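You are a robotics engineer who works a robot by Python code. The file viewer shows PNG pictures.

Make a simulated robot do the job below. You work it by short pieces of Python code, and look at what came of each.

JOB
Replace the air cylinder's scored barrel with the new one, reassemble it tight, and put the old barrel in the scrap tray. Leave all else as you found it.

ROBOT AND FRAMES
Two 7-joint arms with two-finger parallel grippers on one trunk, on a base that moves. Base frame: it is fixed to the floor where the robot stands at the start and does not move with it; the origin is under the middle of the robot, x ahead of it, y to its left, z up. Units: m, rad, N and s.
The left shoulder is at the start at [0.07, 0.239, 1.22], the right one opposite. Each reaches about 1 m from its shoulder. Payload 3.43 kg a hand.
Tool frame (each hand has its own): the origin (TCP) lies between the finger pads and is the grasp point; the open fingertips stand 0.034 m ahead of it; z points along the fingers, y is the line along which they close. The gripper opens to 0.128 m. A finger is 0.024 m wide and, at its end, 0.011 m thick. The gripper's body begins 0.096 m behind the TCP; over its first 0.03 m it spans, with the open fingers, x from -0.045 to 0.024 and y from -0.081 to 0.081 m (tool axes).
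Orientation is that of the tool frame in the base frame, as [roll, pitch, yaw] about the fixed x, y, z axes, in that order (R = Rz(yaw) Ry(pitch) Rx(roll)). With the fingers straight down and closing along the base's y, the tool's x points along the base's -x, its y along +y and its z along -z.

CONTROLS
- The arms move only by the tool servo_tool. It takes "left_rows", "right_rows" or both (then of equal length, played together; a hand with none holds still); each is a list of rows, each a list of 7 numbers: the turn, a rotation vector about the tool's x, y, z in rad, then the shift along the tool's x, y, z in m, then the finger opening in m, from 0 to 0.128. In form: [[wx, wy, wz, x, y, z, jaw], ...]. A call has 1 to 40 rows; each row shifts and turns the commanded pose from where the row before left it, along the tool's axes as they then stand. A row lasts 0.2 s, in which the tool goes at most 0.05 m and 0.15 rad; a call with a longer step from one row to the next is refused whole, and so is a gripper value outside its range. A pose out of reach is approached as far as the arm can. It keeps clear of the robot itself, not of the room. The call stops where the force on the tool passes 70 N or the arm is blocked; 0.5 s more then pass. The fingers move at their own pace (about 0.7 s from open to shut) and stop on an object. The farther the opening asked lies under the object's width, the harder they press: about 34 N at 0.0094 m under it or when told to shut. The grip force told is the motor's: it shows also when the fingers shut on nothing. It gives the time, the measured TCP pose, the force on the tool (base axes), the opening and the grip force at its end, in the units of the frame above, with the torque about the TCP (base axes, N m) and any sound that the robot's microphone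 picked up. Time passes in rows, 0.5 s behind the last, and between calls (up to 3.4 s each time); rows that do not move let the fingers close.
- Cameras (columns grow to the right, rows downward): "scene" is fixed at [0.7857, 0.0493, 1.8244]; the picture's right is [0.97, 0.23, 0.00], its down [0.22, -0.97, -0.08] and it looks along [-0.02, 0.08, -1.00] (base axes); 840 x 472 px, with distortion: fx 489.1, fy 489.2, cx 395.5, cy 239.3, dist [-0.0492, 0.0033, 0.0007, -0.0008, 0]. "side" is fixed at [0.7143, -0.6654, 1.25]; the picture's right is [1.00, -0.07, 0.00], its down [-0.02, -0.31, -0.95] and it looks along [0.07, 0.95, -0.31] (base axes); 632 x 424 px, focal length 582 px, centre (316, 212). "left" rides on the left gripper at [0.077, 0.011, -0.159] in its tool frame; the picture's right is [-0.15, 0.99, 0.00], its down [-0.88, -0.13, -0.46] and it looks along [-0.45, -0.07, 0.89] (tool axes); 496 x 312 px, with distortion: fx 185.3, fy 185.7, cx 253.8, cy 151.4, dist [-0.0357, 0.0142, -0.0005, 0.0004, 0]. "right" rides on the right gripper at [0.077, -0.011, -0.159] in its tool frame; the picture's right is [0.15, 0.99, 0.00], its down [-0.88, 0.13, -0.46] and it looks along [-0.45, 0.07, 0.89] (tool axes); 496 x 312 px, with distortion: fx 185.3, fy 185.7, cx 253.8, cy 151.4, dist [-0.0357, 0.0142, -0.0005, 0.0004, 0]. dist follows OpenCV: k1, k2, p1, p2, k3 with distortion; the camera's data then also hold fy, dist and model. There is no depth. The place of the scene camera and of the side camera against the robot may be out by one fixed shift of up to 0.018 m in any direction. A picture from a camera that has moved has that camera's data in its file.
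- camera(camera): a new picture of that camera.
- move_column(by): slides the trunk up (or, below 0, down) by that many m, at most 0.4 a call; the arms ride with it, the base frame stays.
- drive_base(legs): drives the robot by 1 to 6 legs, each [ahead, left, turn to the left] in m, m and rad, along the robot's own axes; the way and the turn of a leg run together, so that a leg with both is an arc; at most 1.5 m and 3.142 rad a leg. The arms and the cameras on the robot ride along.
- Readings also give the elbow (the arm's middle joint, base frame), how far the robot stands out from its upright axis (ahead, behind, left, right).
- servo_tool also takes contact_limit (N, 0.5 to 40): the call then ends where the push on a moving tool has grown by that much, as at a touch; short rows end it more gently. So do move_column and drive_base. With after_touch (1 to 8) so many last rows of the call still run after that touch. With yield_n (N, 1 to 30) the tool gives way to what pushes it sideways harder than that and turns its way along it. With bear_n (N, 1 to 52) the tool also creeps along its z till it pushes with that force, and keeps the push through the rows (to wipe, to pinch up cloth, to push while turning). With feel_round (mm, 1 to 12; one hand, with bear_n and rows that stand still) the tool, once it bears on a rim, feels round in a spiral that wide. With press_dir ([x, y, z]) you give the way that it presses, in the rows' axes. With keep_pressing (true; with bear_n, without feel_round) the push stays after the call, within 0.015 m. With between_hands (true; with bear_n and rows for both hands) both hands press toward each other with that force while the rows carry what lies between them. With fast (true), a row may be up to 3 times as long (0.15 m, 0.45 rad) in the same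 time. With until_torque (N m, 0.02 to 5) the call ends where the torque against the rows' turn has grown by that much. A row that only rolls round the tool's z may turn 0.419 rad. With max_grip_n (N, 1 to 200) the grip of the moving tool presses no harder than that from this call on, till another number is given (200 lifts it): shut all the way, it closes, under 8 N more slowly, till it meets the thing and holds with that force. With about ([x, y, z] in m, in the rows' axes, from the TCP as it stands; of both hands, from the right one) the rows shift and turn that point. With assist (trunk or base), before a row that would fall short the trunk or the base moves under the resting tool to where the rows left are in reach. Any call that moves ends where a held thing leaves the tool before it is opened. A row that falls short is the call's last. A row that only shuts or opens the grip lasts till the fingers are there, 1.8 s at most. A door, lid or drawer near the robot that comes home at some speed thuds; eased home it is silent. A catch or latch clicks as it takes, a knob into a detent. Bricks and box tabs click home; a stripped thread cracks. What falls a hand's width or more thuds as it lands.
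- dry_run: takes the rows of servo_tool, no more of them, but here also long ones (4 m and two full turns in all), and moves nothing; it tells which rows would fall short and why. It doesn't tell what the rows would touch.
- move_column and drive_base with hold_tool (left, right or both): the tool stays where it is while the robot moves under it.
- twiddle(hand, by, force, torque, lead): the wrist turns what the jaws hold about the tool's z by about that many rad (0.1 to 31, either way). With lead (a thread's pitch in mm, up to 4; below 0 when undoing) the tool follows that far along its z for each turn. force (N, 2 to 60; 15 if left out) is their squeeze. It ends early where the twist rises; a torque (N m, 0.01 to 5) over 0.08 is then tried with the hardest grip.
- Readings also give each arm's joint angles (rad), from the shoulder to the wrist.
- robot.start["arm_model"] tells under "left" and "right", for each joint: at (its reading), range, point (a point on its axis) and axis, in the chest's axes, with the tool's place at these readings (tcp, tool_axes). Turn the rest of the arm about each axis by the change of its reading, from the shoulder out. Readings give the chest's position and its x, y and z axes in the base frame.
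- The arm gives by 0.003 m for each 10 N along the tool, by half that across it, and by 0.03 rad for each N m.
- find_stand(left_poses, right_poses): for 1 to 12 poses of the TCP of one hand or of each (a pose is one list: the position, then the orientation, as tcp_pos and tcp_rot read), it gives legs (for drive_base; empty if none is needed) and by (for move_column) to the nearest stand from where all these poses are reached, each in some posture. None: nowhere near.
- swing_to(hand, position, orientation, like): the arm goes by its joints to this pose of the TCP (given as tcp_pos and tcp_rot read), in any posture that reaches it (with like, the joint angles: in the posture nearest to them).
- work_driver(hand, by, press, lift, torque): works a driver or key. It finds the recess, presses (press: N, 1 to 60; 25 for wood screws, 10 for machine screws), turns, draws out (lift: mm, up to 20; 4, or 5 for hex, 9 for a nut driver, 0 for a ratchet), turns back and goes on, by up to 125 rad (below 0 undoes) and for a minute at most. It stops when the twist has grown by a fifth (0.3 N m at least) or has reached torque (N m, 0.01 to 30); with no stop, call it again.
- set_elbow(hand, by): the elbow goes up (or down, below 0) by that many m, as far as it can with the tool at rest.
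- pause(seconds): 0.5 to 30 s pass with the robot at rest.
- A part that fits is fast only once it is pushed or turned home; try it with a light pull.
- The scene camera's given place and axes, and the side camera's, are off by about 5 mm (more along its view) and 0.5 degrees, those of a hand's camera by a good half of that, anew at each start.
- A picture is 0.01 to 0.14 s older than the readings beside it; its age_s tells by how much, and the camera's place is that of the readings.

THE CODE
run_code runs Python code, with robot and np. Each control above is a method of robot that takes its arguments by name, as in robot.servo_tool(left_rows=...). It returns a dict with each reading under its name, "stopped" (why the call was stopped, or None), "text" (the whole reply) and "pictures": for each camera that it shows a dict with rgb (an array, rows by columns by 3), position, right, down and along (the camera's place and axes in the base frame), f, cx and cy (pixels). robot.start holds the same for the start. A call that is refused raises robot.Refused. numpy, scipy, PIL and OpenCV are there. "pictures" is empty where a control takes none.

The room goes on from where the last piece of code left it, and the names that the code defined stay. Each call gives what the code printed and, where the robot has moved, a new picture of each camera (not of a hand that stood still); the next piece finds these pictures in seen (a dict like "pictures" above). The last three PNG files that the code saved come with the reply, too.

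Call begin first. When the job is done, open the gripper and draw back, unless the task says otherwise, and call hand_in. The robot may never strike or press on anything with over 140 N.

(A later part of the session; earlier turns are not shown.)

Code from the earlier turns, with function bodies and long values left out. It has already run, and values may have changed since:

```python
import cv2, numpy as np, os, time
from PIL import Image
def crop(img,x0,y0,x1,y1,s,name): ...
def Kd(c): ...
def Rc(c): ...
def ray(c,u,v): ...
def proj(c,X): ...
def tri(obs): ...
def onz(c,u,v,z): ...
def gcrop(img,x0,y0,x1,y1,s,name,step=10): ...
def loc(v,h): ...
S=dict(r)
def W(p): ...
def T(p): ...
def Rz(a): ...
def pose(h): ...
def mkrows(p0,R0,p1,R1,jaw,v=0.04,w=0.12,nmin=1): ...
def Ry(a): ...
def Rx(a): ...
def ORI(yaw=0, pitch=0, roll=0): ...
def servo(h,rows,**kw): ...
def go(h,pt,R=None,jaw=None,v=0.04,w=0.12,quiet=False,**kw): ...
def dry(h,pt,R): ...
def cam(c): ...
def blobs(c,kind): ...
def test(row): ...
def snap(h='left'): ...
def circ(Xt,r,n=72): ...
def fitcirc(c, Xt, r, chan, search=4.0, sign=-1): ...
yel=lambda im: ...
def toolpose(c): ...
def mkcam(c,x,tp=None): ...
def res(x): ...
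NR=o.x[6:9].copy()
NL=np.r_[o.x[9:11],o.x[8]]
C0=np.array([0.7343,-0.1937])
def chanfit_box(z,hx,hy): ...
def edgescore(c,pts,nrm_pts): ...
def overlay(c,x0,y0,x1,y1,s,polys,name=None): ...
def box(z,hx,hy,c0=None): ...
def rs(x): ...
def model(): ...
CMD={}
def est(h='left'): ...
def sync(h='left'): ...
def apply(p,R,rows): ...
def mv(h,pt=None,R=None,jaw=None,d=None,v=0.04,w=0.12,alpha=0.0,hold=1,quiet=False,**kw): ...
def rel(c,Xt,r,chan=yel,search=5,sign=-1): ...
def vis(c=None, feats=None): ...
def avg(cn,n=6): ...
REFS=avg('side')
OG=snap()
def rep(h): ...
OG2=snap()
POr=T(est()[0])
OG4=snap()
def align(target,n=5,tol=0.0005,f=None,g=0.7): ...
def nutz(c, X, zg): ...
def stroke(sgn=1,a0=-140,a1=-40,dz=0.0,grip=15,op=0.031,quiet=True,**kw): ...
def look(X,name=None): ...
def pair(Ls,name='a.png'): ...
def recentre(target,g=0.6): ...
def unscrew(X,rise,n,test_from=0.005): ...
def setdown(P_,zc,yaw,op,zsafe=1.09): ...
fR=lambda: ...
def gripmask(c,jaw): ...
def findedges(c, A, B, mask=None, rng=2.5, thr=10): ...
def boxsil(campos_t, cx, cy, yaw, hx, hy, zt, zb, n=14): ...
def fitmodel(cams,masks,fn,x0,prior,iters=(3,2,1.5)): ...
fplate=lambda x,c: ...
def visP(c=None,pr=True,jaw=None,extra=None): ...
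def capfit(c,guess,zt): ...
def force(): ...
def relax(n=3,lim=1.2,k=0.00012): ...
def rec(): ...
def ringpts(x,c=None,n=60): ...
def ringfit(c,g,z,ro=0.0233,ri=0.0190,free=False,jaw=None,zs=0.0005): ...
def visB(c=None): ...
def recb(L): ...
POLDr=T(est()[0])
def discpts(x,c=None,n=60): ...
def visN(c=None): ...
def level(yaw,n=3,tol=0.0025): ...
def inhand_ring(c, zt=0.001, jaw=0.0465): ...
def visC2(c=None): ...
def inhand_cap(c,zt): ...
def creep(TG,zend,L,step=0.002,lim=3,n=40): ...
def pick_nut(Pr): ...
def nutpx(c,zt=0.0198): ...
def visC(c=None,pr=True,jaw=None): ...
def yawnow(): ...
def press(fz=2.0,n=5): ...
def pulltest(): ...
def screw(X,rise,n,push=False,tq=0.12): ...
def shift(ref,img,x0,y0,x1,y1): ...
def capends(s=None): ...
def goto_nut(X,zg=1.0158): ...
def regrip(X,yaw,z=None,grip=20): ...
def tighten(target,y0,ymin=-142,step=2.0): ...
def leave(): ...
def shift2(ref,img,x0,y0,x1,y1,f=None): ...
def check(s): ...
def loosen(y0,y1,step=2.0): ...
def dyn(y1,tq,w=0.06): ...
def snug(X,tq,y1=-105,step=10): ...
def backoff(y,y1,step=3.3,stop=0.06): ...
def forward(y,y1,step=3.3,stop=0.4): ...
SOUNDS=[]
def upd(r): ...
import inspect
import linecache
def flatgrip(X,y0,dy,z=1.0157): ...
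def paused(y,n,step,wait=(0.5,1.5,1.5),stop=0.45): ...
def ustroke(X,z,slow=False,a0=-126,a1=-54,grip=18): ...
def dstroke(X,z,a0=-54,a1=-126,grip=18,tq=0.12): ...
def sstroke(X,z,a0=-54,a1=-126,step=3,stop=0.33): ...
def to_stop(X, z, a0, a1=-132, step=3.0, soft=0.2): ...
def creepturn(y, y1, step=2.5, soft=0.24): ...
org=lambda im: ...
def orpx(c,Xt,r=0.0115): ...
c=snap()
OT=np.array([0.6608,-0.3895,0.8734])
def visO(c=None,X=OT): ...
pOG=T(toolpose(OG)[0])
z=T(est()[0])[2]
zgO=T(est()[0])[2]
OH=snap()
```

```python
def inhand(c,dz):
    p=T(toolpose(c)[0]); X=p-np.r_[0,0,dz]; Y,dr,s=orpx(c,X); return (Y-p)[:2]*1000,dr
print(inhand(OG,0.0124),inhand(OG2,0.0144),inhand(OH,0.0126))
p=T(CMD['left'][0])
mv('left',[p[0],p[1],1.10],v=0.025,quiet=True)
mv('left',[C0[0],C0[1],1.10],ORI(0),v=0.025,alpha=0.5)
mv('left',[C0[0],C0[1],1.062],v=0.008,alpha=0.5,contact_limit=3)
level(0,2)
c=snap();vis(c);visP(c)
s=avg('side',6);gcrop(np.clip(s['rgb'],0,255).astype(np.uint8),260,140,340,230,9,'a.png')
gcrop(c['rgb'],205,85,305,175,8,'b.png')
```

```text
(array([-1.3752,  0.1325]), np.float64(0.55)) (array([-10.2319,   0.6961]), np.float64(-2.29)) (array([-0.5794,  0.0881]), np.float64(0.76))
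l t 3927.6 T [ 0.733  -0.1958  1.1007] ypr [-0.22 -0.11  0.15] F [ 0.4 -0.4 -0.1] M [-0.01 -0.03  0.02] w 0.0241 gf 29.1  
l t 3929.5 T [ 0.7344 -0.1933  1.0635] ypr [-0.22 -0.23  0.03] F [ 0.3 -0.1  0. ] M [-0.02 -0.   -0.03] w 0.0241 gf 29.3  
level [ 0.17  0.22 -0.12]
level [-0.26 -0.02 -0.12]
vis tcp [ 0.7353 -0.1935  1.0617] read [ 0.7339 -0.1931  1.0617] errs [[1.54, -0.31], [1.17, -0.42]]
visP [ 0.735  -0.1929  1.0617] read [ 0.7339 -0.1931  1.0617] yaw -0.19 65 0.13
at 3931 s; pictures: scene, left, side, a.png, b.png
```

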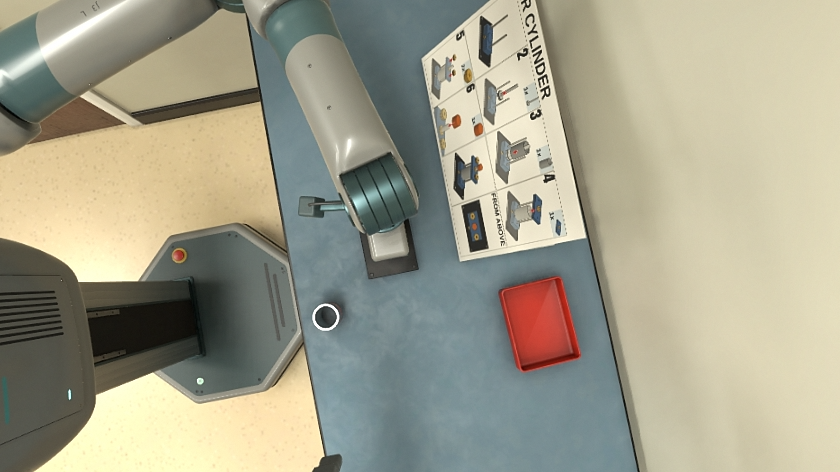

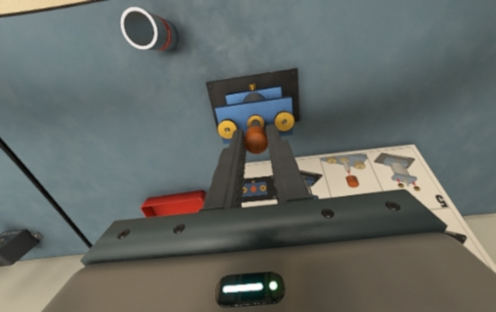

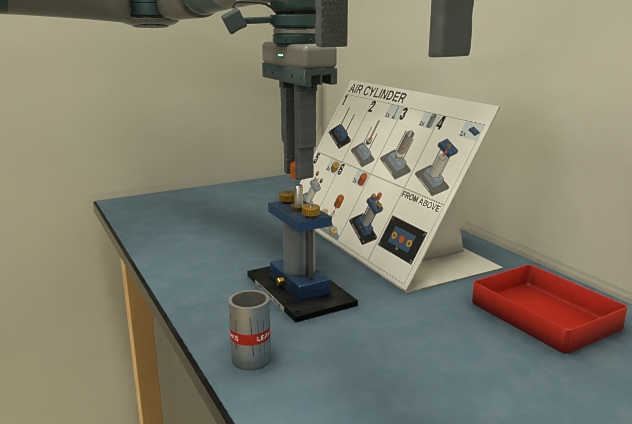

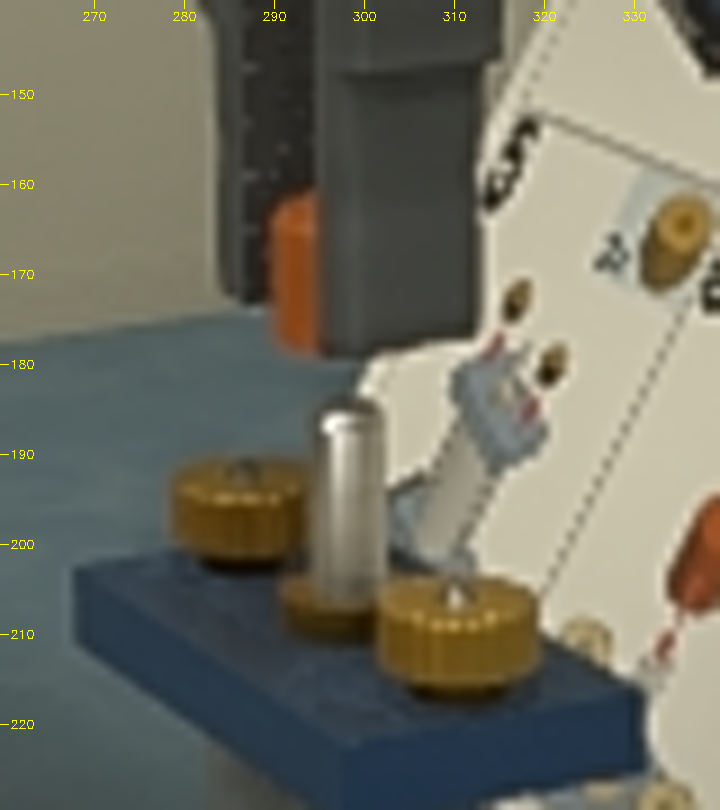

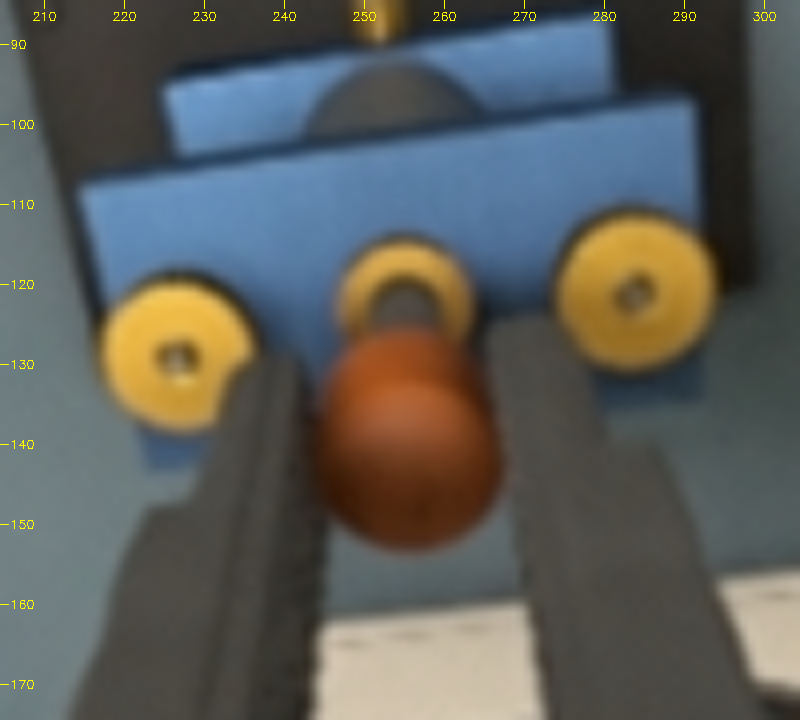

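```python
TGO=[0.7342,-0.1935]
align(TGO,f=vis,n=5,tol=0.0004)
for k in range(14):
    r=mv('left',d=[0,0,-0.0018],v=0.001,hold=2,contact_limit=3)
    p=vis()
    if r['stopped'] or p[2]<1.040 or force()[2]>3: break
    F=force()
    if np.hypot(F[0],F[1])>1.8: relax()
    elif p[2]>1.053:
        e=np.r_[np.array(TGO)-p[:2],0]
        if np.linalg.norm(e)>0.0006: mv('left',d=0.5*e,quiet=True)
s=avg('side',6);gcrop(np.clip(s['rgb'],0,255).astype(np.uint8),260,140,340,230,9,'a.png')
gcrop(snap()['rgb'],205,85,305,175,8,'b.png')
```

```text
vis tcp [ 0.7353 -0.1935  1.0617] read [ 0.7339 -0.1931  1.0617] errs [[1.54, -0.31], [1.17, -0.42]]
vis tcp [ 0.7344 -0.1937  1.0619] read [ 0.7345 -0.193   1.0619] errs [[0.07, -0.49], [-0.28, -0.8]]
l t 3932.9 T [ 0.7339 -0.1932  1.0606] ypr [ 0.35  0.   -0.02] F [ 0.2  0.4 -0.3] M [0. 0. 0.] w 0.0241 gf 29.6  
vis tcp [ 0.7345 -0.1942  1.0607] read [ 0.7338 -0.1941  1.0607] errs [[0.81, 0.08], [0.49, -0.4]]
l t 3934.6 T [ 0.7338 -0.1933  1.0592] ypr [ 0.35  0.   -0.02] F [-0.1 -0.5  0. ] M [0.01 0.01 0.  ] w 0.0241 gf 29.7  
vis tcp [ 0.7341 -0.1935  1.0584] read [ 0.7333 -0.1925  1.0584] errs [[1.0, -0.79], [0.62, -1.22]]
l t 3935.6 T [ 0.7328 -0.1937  1.0564] ypr [ 0.35  0.11 -0.02] F [ 0.5 -0.1 -0. ] M [-0.02  0.01 -0.03] w 0.0241 gf 29.5  
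vis tcp [ 0.7338 -0.193   1.0564] read [ 0.7327 -0.1925  1.0564] errs [[1.35, -0.18], [0.98, -0.77]]
l t 3937.1 T [ 0.7346 -0.1929  1.0556] ypr [ 0.35  0.11 -0.02] F [-0.2 -0.3 -0.3] M [0.01 0.04 0.01] w 0.0241 gf 29.4  
vis tcp [ 0.7343 -0.1926  1.0554] read [ 0.7338 -0.1923  1.0554] errs [[0.7, 0.11], [0.4, -0.61]]
l t 3938.6 T [ 0.7349 -0.1923  1.0537] ypr [ 0.35  0.   -0.02] F [0.1 0.2 0.1] M [ 0.02 -0.01 -0.01] w 0.0241 gf 29.3  
vis tcp [ 0.734  -0.1927  1.0534] read [ 0.7341 -0.1929  1.0534] errs [[0.12, 0.61], [-0.29, -0.12]]
l t 3940.3 T [ 0.7337 -0.1943  1.0504] ypr [ 0.35  0.11 -0.02] F [ 0.  -0.1 -0.4] M [-0.05  0.    0.  ] w 0.0241 gf 29.5  
vis tcp [ 0.7343 -0.1943  1.0505] read [ 0.7334 -0.1938  1.0505] errs [[1.22, -0.3], [0.58, -0.83]]
l t 3941.3 T [ 0.7335 -0.1933  1.05  ] ypr [0.35 0.11 0.09] F [-1.   1.1  1.1] M [ 0.03  0.11 -0.03] w 0.0241 gf 29.6  
vis tcp [ 0.7342 -0.1938  1.0491] read [ 0.7336 -0.1936  1.0491] errs [[0.92, 0.17], [0.3, -0.67]]
l t 3942.3 T [ 0.7329 -0.1934  1.0496] ypr [0.35 0.   0.09] F [0.5 1.4 1.4] M [ 0.05 -0.06  0.02] w 0.0241 gf 29.5  
vis tcp [ 0.7339 -0.1939  1.0486] read [ 0.7331 -0.194   1.0486] errs [[1.24, 0.6], [0.41, -0.41]]
l t 3943.3 T [ 0.7346 -0.1938  1.0474] ypr [0.35 0.   0.09] F [0.8 1.4 4.1] M [ 0.06 -0.02  0.01] w 0.0241 gf 30.1  
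vis tcp [ 0.7339 -0.1939  1.0469] read [ 0.7334 -0.1937  1.0469] errs [[0.85, 0.2], [0.16, -0.71]]
at 3943 s; pictures: scene, left, side, a.png, b.png
```

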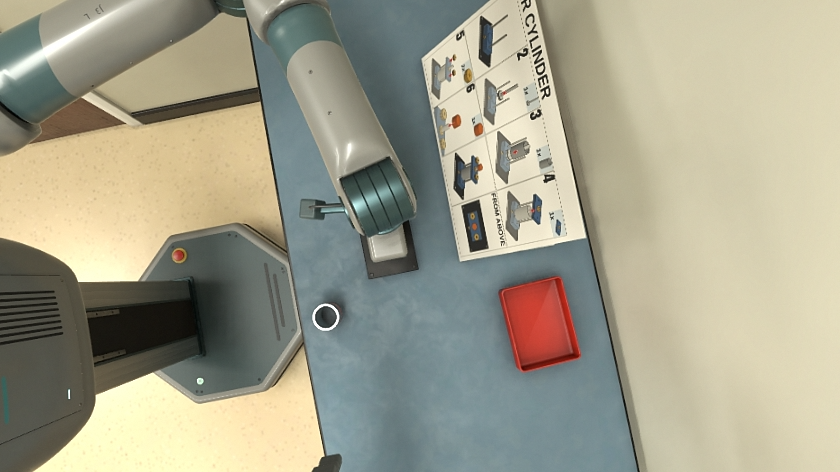

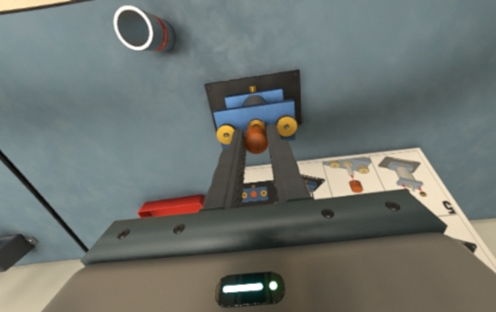

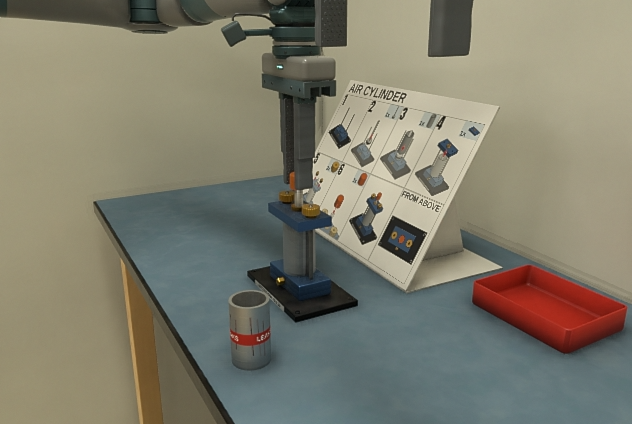

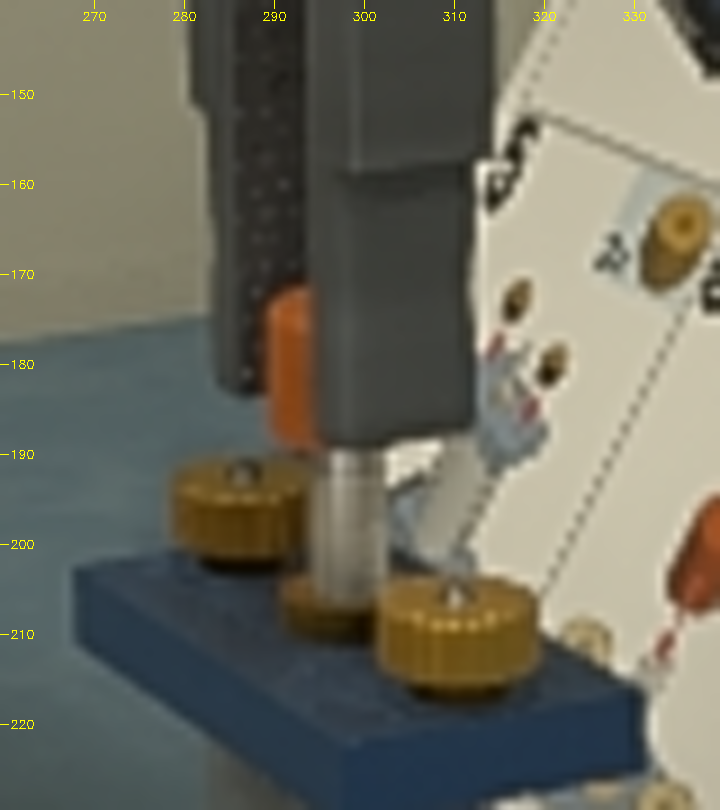

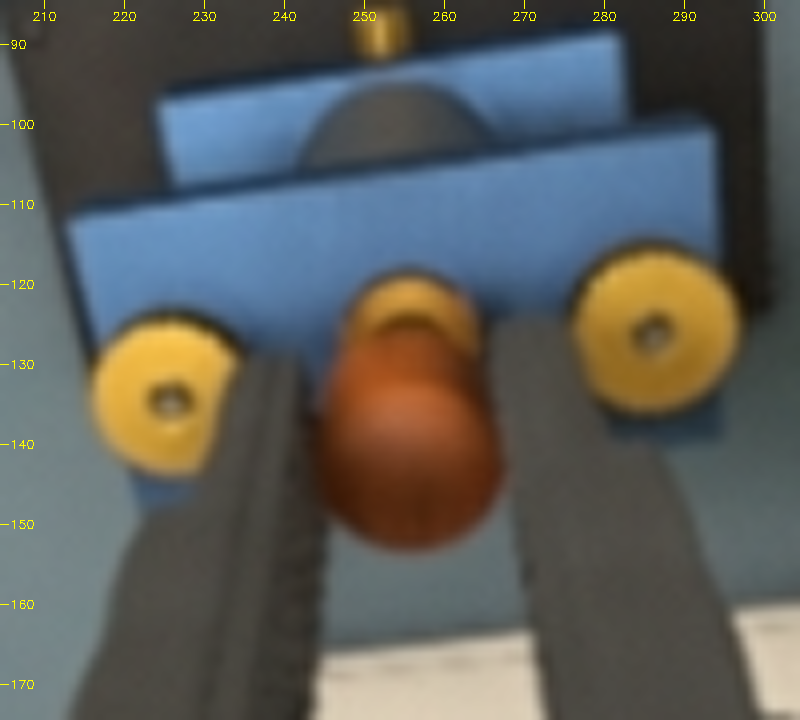

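```python
for k in range(26):
    r=mv('left',d=[0,0,-0.001],hold=2)
    F=force()
    if r['stopped'] or F[2]>24 or T(est()[0])[2]<1.035: break
    if np.hypot(F[0],F[1])>3: relax(lim=2)
print(SOUNDS)
s=avg('side',6);gcrop(np.clip(s['rgb'],0,255).astype(np.uint8),260,140,340,230,9,'a.png')
c=snap();Image.fromarray(np.hstack([cv2.resize(k['rgb'][95:170,210:300],None,fx=7,fy=7,interpolation=cv2.INTER_CUBIC) for k in (OG,c)])).save('b.png')
```

```text
l t 3944.0 T [ 0.7337 -0.195   1.046 ] ypr [0.35 0.   0.09] F [-0.   1.3  3.4] M [ 0.08  0.04 -0.01] w 0.0241 gf 29.3  
l t 3944.7 T [ 0.7337 -0.195   1.0458] ypr [0.35 0.   0.09] F [-0.5  1.5  3.8] M [0.02 0.01 0.  ] w 0.0241 gf 29.3  
l t 3945.4 T [ 0.733  -0.1949  1.0441] ypr [0.35 0.   0.09] F [-0.2  2.1  6.1] M [ 0.1   0.02 -0.01] w 0.0241 gf 29.8  
l t 3946.1 T [ 0.733  -0.1949  1.0439] ypr [0.35 0.   0.09] F [-0.2  1.7  6.3] M [ 0.08  0.02 -0.02] w 0.0241 gf 29.9  
l t 3946.8 T [ 0.7334 -0.1945  1.0449] ypr [0.35 0.   0.09] F [-0.7  2.4  8.1] M [ 0.1   0.01 -0.01] w 0.0241 gf 29.8  
l t 3947.5 T [ 0.7335 -0.1943  1.0444] ypr [ 0.35 -0.11 -0.02] F [-0.8  0.8  9.6] M [0.04 0.02 0.  ] w 0.0241 gf 30.0  
l t 3948.2 T [ 0.7342 -0.1948  1.0427] ypr [ 0.35 -0.11  0.09] F [-1.1  2.  10.2] M [0.08 0.02 0.04] w 0.0241 gf 29.8  
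l t 3948.9 T [ 0.7342 -0.1948  1.0423] ypr [ 0.35 -0.11  0.09] F [-1.4  2.7 12.6] M [0.06 0.03 0.  ] w 0.0241 gf 29.8  
l t 3951.4 T [ 0.7333 -0.1934  1.0437] ypr [ 0.35 -0.11 -0.02] F [-1.4  1.1 12.9] M [0.02 0.05 0.02] w 0.0241 gf 28.9  
l t 3952.1 T [ 0.7331 -0.1934  1.0437] ypr [ 0.23 -0.23  0.09] F [-0.9  0.8 12.5] M [ 0.03 -0.01  0.02] w 0.0241 gf 29.5  
l t 3952.8 T [ 0.7339 -0.1944  1.0403] ypr [0.35 0.   0.03] F [-1.2  0.8 10.3] M [ 0.07  0.04 -0.01] w 0.0241 gf 29.3  
HEARD snap
l t 3953.5 T [ 0.7327 -0.1929  1.04  ] ypr [ 0.18 -0.23 -0.02] F [-0.   0.4 10. ] M [ 0.01  0.02 -0.04] w 0.0241 gf 29.2  HEARD snap
l t 3954.2 T [ 0.7329 -0.1924  1.0382] ypr [ 0.18 -0.17  0.09] F [-1.1  1.1 10.9] M [ 0.03 -0.    0.06] w 0.0241 gf 29.6  
l t 3954.9 T [ 0.733  -0.1923  1.0382] ypr [ 0.18 -0.17  0.09] F [-2.   1.1 12.4] M [0.   0.05 0.  ] w 0.0241 gf 29.3  
l t 3955.6 T [ 0.733  -0.1923  1.0381] ypr [ 0.18 -0.17  0.09] F [-1.6  1.2 14.5] M [ 0.05  0.06 -0.01] w 0.0241 gf 29.3  
l t 3956.3 T [ 0.7328 -0.1924  1.038 ] ypr [ 0.18 -0.23 -0.02] F [-2.1  1.6 16.8] M [ 0.02 -0.03  0.02] w 0.0241 gf 29.5  
l t 3957.0 T [ 0.7328 -0.1925  1.038 ] ypr [ 0.18 -0.34 -0.02] F [-0.2  1.6 18.4] M [0.03 0.01 0.  ] w 0.0241 gf 29.1  
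l t 3957.7 T [ 0.7328 -0.1925  1.0379] ypr [ 0.18 -0.23 -0.02] F [-1.4  1.8 20.5] M [ 0.07  0.01 -0.01] w 0.0241 gf 29.6  
l t 3958.4 T [ 0.7328 -0.1925  1.0379] ypr [ 0.29 -0.4   0.03] F [-0.6  2.4 23.6] M [0.06 0.03 0.  ] w 0.0241 gf 29.7  
l t 3959.1 T [ 0.7336 -0.1936  1.0388] ypr [ 0.29 -0.4   0.03] F [-0.7  2.2 24.1] M [ 0.09 -0.04  0.02] w 0.0241 gf 29.6  
[(3953.5, 'snap')]
at 3959 s; pictures: scene, left, side, a.png, b.png
```

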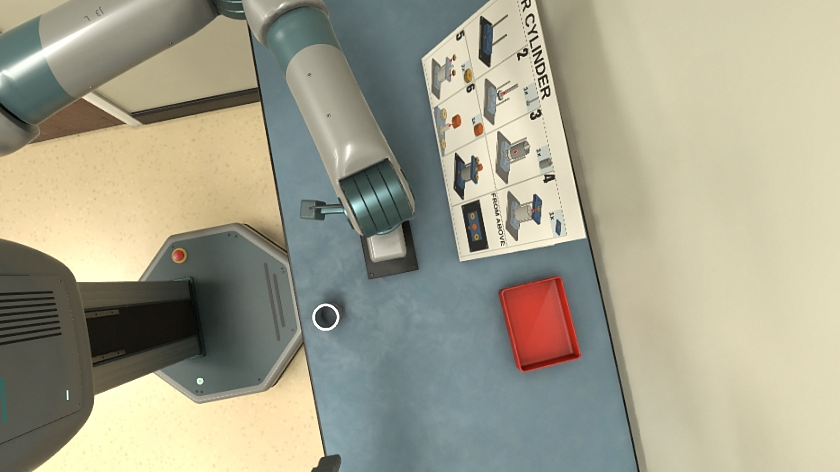

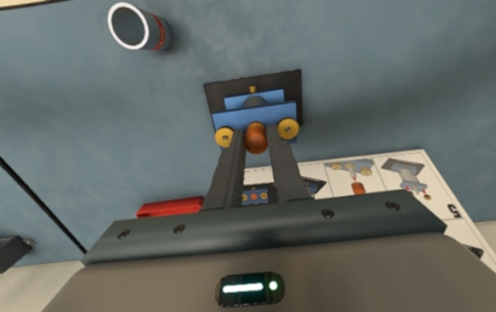

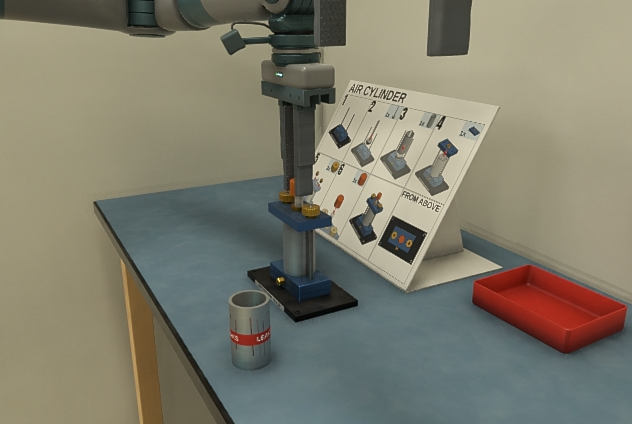

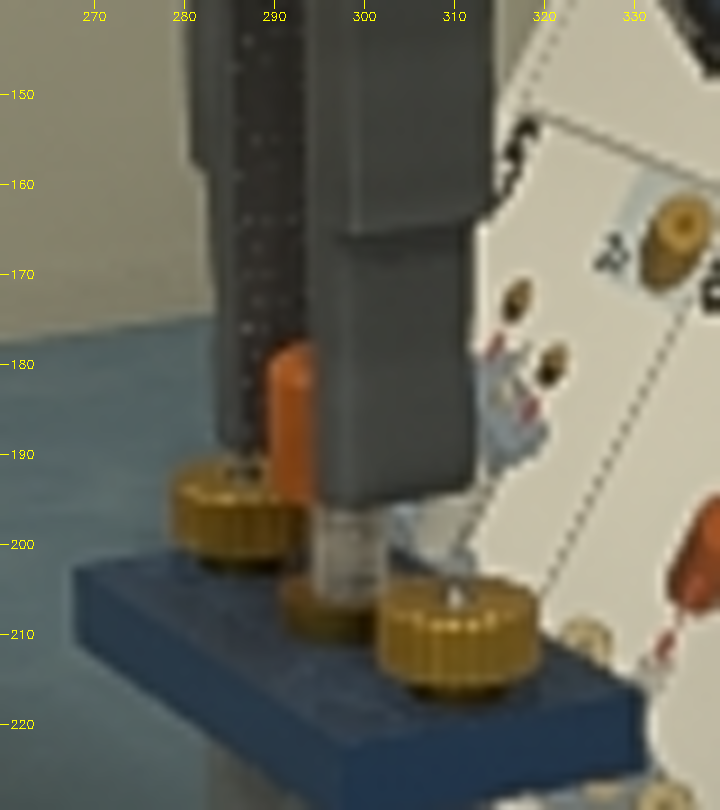

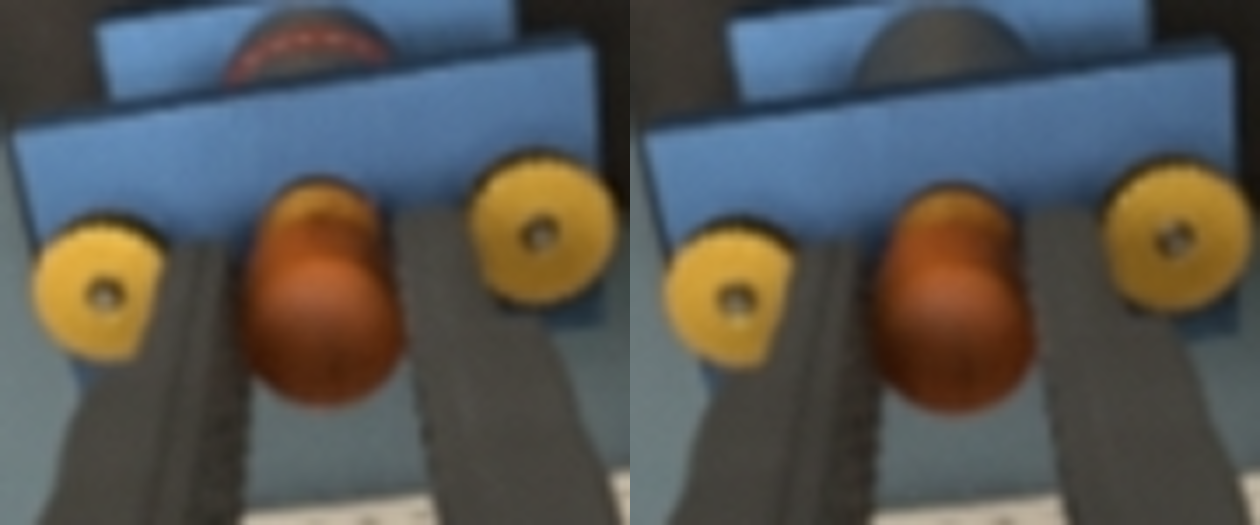

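```python
for k in range(16):
    mv('left',d=[0,0,0.001],hold=1,quiet=True)
    if force()[2]<1.5: break
relax();rep('left')
z0=T(est()[0])[2]
for k in range(4):
    r=mv('left',d=[0,0,0.004],v=0.001,hold=2,contact_limit=5)
    if r['stopped'] or force()[2]<-5: break
s=avg('side',6);gcrop(np.clip(s['rgb'],0,255).astype(np.uint8),260,140,340,230,9,'a.png')
```

```text
l t 3964.7 T [ 0.7339 -0.1935  1.0389] ypr [0.35 0.   0.03] F [-0.1  0.   1.4] M [-0.02  0.01  0.06] w 0.0241 gf 29.5  
l t 3966.1 T [ 0.7333 -0.1946  1.0415] ypr [0.35 0.   0.03] F [ 0.7 -0.3 -2.2] M [-0.01 -0.09 -0.03] w 0.0241 gf 28.5  
l t 3967.5 T [ 0.7339 -0.1944  1.0465] ypr [0.35 0.11 0.15] F [-0.1  0.5 -2. ] M [0.01 0.02 0.  ] w 0.0241 gf 29.0  
l t 3968.9 T [ 0.7332 -0.1934  1.0492] ypr [0.35 0.   0.15] F [ 0.8  0.6 -2.2] M [ 0.02 -0.08  0.  ] w 0.0241 gf 29.3  
l t 3970.3 T [ 0.7341 -0.1945  1.0532] ypr [0.35 0.   0.03] F [ 0.7  0.3 -1.6] M [ 0.05 -0.06  0.  ] w 0.0241 gf 29.4
at 3970 s; pictures: scene, left, side, a.png
```

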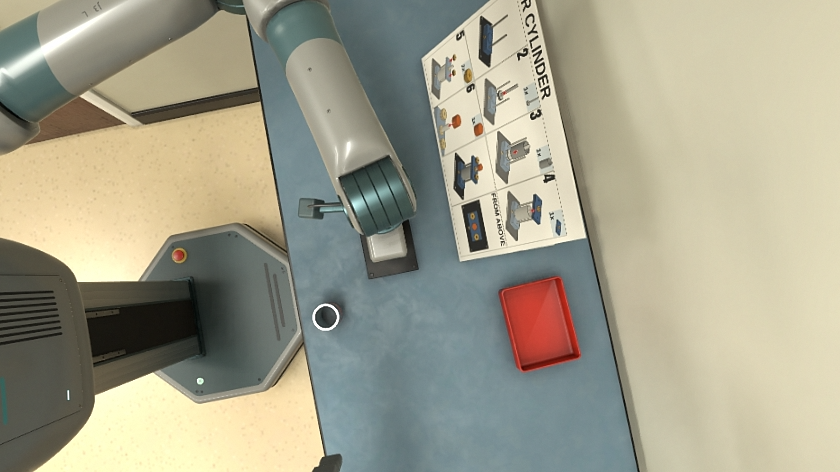

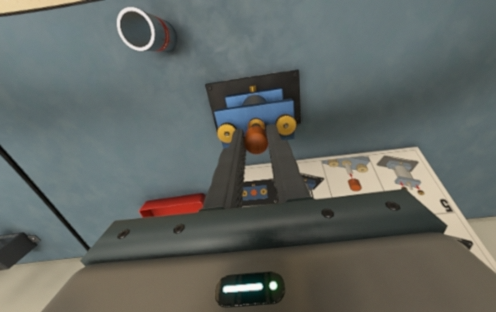

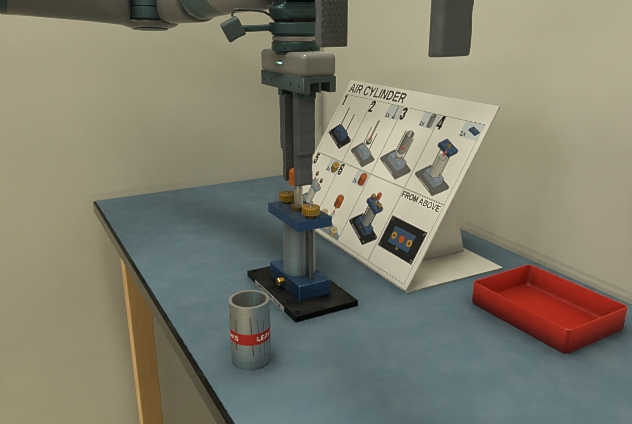

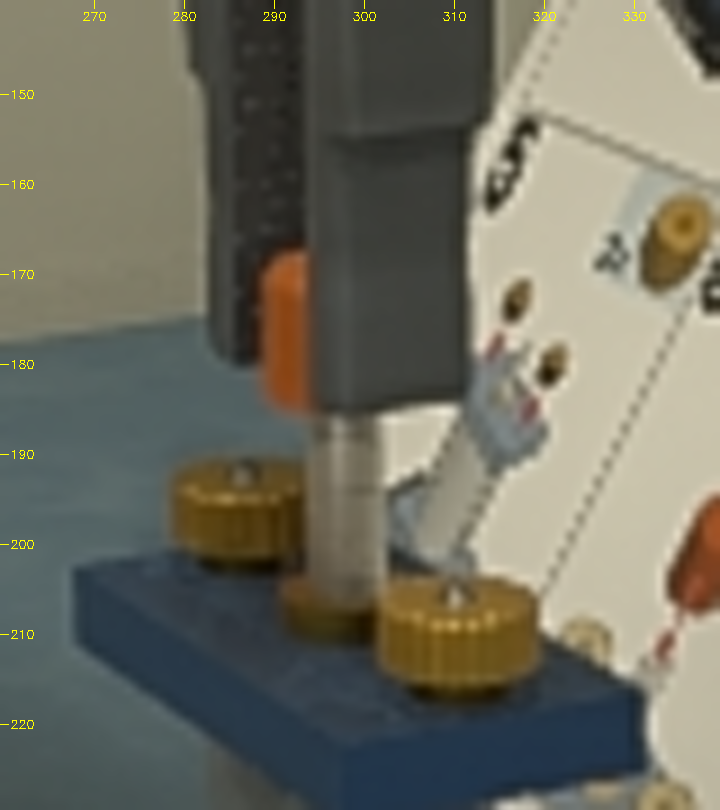

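```python
r=mv('left',d=[0,0,-0.012],v=0.001,hold=2,contact_limit=6)
for k in range(10):
    mv('left',d=[0,0,-0.001],hold=2,quiet=True)
    if force()[2]>4: break
rep('left')
mv('left',d=[0,0,0.0012],hold=2)
mv('left',jaw=0.036,hold=5)
mv('left',d=[0,0,0.03],v=0.006)
mv('left',[C0[0],C0[1],1.12],v=0.02,alpha=0.5)
s=avg('side',16);check(s);capends(s)
print('orange',shift2(REFS,s,286,173,310,198))
Image.fromarray(np.hstack([cv2.resize(np.clip(k['rgb'],0,255).astype(np.uint8)[170:305,255:345],None,fx=7,fy=7,interpolation=cv2.INTER_CUBIC) for k in (REFS,s)])).save('a.png')
print(SOUNDS)
```

```text
l t 3973.3 T [ 0.7332 -0.1945  1.0403] ypr [0.35 0.   0.03] F [-0.2  0.2 -1.6] M [-0.   -0.01 -0.01] w 0.0241 gf 29.8  
l t 3977.7 T [ 0.7334 -0.1933  1.0389] ypr [0.35 0.11 0.03] F [-0.9  0.9  4.1] M [ 0.03  0.03 -0.01] w 0.0241 gf 30.1  
l t 3978.4 T [ 0.7335 -0.1932  1.0389] ypr [0.35 0.11 0.03] F [-1.1  0.   2.3] M [0.   0.03 0.01] w 0.0241 gf 29.1  
l t 3980.0 T [ 0.7344 -0.1937  1.0375] ypr [0.35 0.11 0.03] F [-0.2  0.   0.4] M [0.01 0.02 0.  ] w 0.0361 gf 0.1  
l t 3981.6 T [ 0.7343 -0.1946  1.0659] ypr [0.35 0.11 0.03] F [-0.6 -0.2  0.3] M [-0.03  0.   -0.01] w 0.0361 gf 0.0  
l t 3982.6 T [ 0.7352 -0.1961  1.1204] ypr [0.35 0.11 0.03] F [ 0.6 -0.2  1.1] M [-0.01 -0.02  0.02] w 0.0361 gf 0.2  
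nut R right -0.19 up 0.02 mm (cc 0.997)
nut L right -0.01 up -0.19 mm (cc 0.997)
cap R right -0.17 up -0.08 mm (cc 0.999)
cap L right 0.48 up -0.27 mm (cc 0.996)
base right 0.01 up -0.04 mm (cc 0.999)
cap rise mm: right end (np.float64(-0.14), np.float64(1.0)) (np.float64(-0.14), np.float64(0.997)) left end (np.float64(-0.07), np.float64(0.996))
orange right 0.41 up -0.42 mm (cc 0.998)
[(3953.5, 'snap')]
at 3983 s; pictures: scene, left, side, a.png
```

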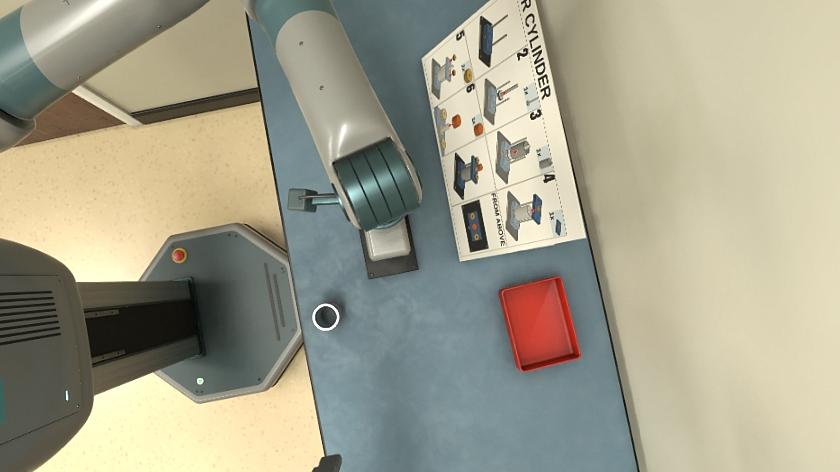

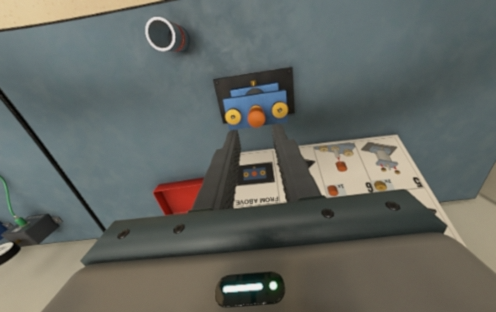

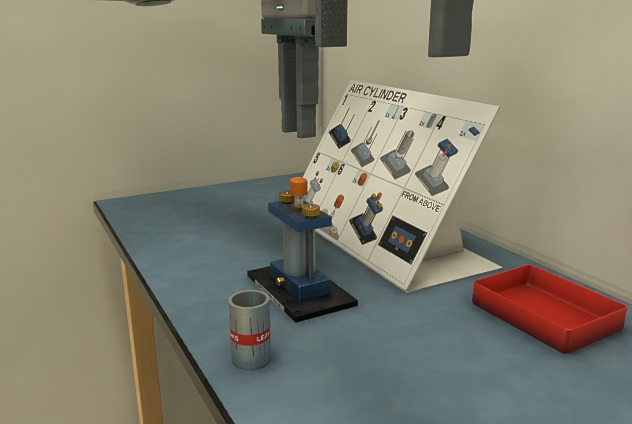

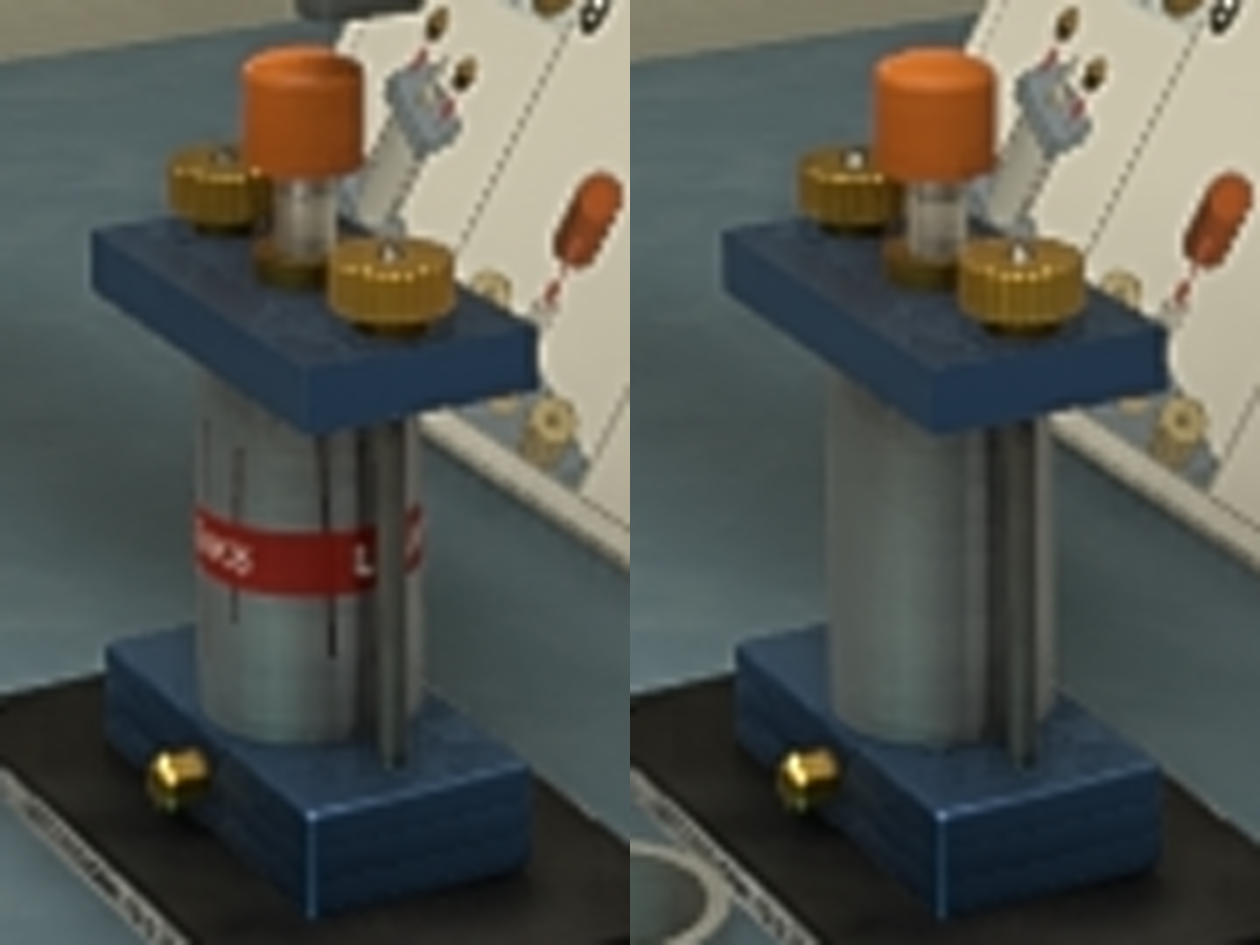

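```python
mv('left',[NR[0],NR[1],1.12],ORI(-90),jaw=0.034,alpha=0.5,quiet=True,v=0.02)
goto_nut(NR,1.0160)
regrip(NR,-70,z=1.0158,grip=200); print(S['left_grip_width'])
for tq,dy in ((0.5,9),):
    r=mv('left',R=ORI(-70-dy),w=0.16,hold=0,until_torque=tq)
    print(r['text'][:400])
print([upd(robot.pause(seconds=0.5))['left_wrist_torque'][2] for i in range(3)])
regrip(NR,-76,z=1.0158,grip=200); print(S['left_grip_width'])
y=paused(-76,3,2.0,wait=(0.5,2.0),stop=0.4)
print('forward')
y=paused(y,10,-2.0,wait=(0.5,2.0),stop=0.37)
```

```text
vis tcp [ 0.7343 -0.23    1.0368] read [ 0.7341 -0.2305  1.0368] errs [[0.22, 0.52]]
l t 3990.6 T [ 0.7334 -0.2315  1.0144] ypr [-89.85   0.06   0.09] F [-0.5  0.7  0.1] M [0.01 0.02 0.  ] w 0.0341 gf 0.0  
vis tcp [ 0.7341 -0.2308  1.015 ] read [ 0.7342 -0.2309  1.015 ] errs [[-0.15, 0.09]]
0.0234
l t 3997.8 T [ 0.7339 -0.2296  1.0153] ypr [-78.21   0.    -0.15] F [ 1.5 -0.  -0.1] M [ 0.05 -0.06  0.39] w 0.0235 gf 34.1  
time_s: 3997.8
left_tcp_pos: [0.7638, 0.0892, 1.0153]
left_tcp_rot: [-3.139, 0.0, 2.196]
left_contact_force: [1.4, 0.6, -0.1]
left_wrist_torque: [0.07, -0.03, 0.39]
left_grip_width: 0.0235
left_grip_force: 34.1
left_joint angles: [1.408, 0.405, -1.475, 1.777, 1.429, -1.63, -0.009]
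left_elbow: [0.5364, 0.3407, 1.2409]
right_tcp_pos: [0.792, -0.2524, 1.2492]
right_tcp_rot: [3.139, 0.004, -2.717]
rig
[0.36, 0.36, 0.31]
0.0232
-74.1 [-0.19, -0.1, -0.07] 0.0232
-72.0 [-0.23, -0.12, -0.02] 0.0232
-70.1 [-0.26, -0.1, -0.04] 0.0232
forward
-71.9 [0.22, 0.13, 0.12] 0.0232
-73.7 [0.26, 0.12, 0.06] 0.0232
-75.8 [0.27, 0.22, 0.19] 0.0232
-77.4 [0.37, 0.38, 0.26] 0.0233
-79.4 [0.41, 0.38, 0.4] 0.0234
at 4028 s; pictures: scene, left, side
```

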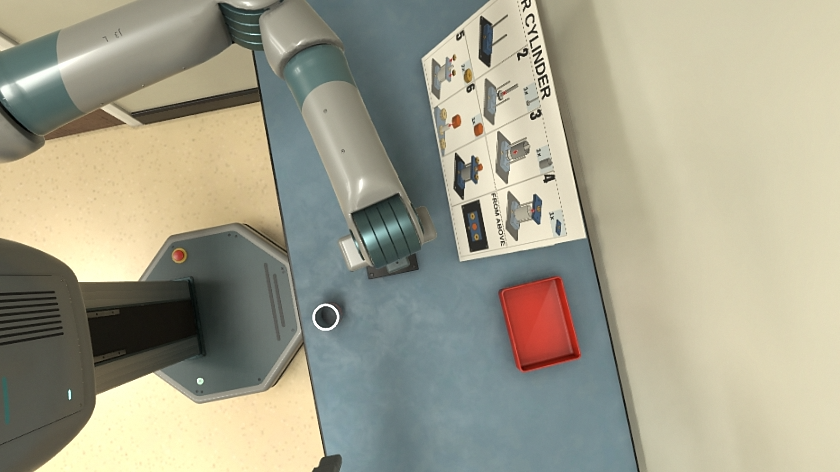

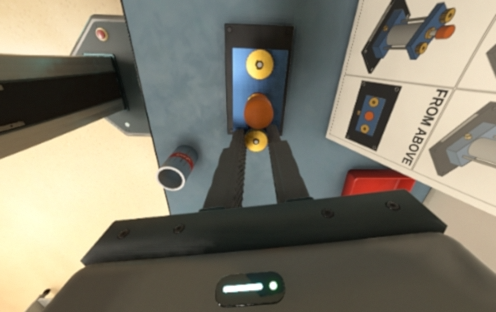

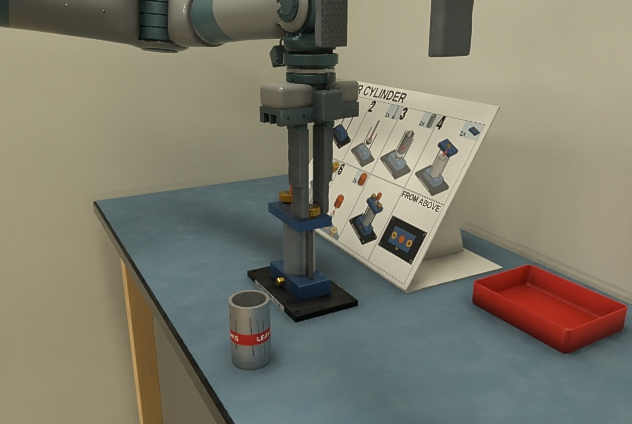

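```python
leave()
p=T(CMD['left'][0])
mv('left',[p[0],p[1],1.16],v=0.02,quiet=True)
s=avg('side',12);check(s);capends(s);print('orange',shift2(REFS,s,286,173,310,198))
mv('left',[0.60,-0.02,1.22],ORI(-45),v=0.03,alpha=0.5); print('elbow',T(S['left_elbow']))
sync('right');rep('right')
print({k:S[k] for k in S if 'stand' in k or 'base' in k or 'chest' in k or 'column' in k})
for pt,R_ in [([POLDr[0],POLDr[1],0.934],ORI(0)),([POLDr[0],POLDr[1],0.934],ORI(90)),([0.988,-0.421,0.94],ORI(0)),([0.97,-0.43,0.94],ORI(0))]:
    print(pt); dry('right',pt,R_)
```

```text
nut R right -0.33 up -0.07 mm (cc 0.997)
nut L right 0.05 up -0.28 mm (cc 0.998)
cap R right -0.19 up -0.10 mm (cc 0.999)
cap L right 0.46 up -0.22 mm (cc 0.995)
base right 0.01 up -0.09 mm (cc 0.999)
cap rise mm: right end (np.float64(-0.22), np.float64(0.999)) (np.float64(-0.14), np.float64(0.997)) left end (np.float64(0.0), np.float64(0.995))
orange right 0.40 up -0.46 mm (cc 0.998)
l t 4035.3 T [ 0.603  -0.0194  1.2188] ypr [-45.21   0.06   0.03] F [ 0.8 -0.7  0.4] M [ 0.   -0.02 -0.03] w 0.0315 gf 0.0  
elbow [0.4906 0.2869 1.3616]
r t 4035.3 T [ 0.6214 -0.5531  1.2493] ypr [ 0.29 -0.23  0.03] F [-0.3 -0.1 -0.4] M [0.01 0.01 0.  ] w 0.128 gf 0.1  
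{'stands out': [0.512, 0.299, 0.648, 0.639], 'chest position': [0.2641, -0.1967, 1.3034], 'chest axes': [[0.9117, 0.4109, -0.0038], [-0.4109, 0.9117, 0.0004], [0.0036, 0.0012, 1.0]]}
[np.float64(0.6012944800024398), np.float64(-0.3304431010262062), 0.934]
every row is in reach
[np.float64(0.6012944800024398), np.float64(-0.3304431010262062), 0.934]
every row is in reach
[0.988, -0.421, 0.94]
right hand would fall short: row 10 (row 10: the arm is stretched; short by 0.01 m and 0.0 rad; the last pose is in reach with the trunk moved by -0.05 m; with assist the robot looks for a place from which the rows are in reach)
[0.97, -0.43, 0.94]
every row is in reach
at 4035 s; pictures: scene, left, side
```

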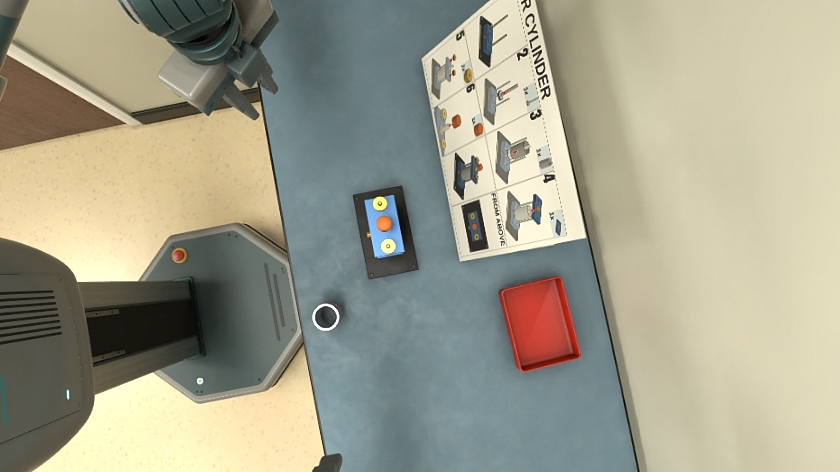

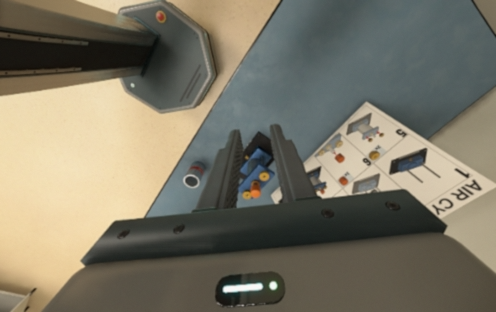

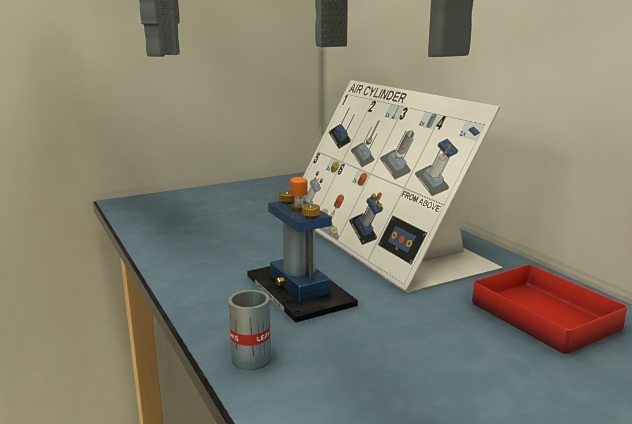

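```python
mv('right',[POLDr[0],POLDr[1],1.10],ORI(0),jaw=0.085,v=0.03,alpha=0.5)
mv('right',[POLDr[0],POLDr[1],0.985],v=0.015,alpha=0.5)
print('elbows',T(S['right_elbow']),T(S['left_elbow']))
c=cam('right')
uv=proj(c,circ(np.r_[POLDr[:2],0.933],0.0232))
im=cv2.resize(c['rgb'][60:200,170:340],None,fx=6,fy=6,interpolation=cv2.INTER_CUBIC).copy()
for u_,v_ in uv: cv2.circle(im,(int((u_-170+.5)*6),int((v_-60+.5)*6)),2,(0,255,0),-1)
Image.fromarray(im).save('b.png')
```

```text
r t 4037.9 T [ 0.6001 -0.3292  1.0987] ypr [ 0.12 -0.11  0.03] F [-1.1  0.7 -0.2] M [ 0.02 -0.04  0.04] w 0.0845 gf 0.1  
r t 4039.9 T [ 0.6011 -0.331   0.9871] ypr [ 0.29 -0.17  0.03] F [ 0.6  0.3 -0.4] M [0. 0. 0.] w 0.0845 gf 0.2  
elbows [ 0.6364 -0.6603  1.2988] [0.4901 0.2872 1.3638]
at 4040 s; pictures: scene, right, side, b.png
```

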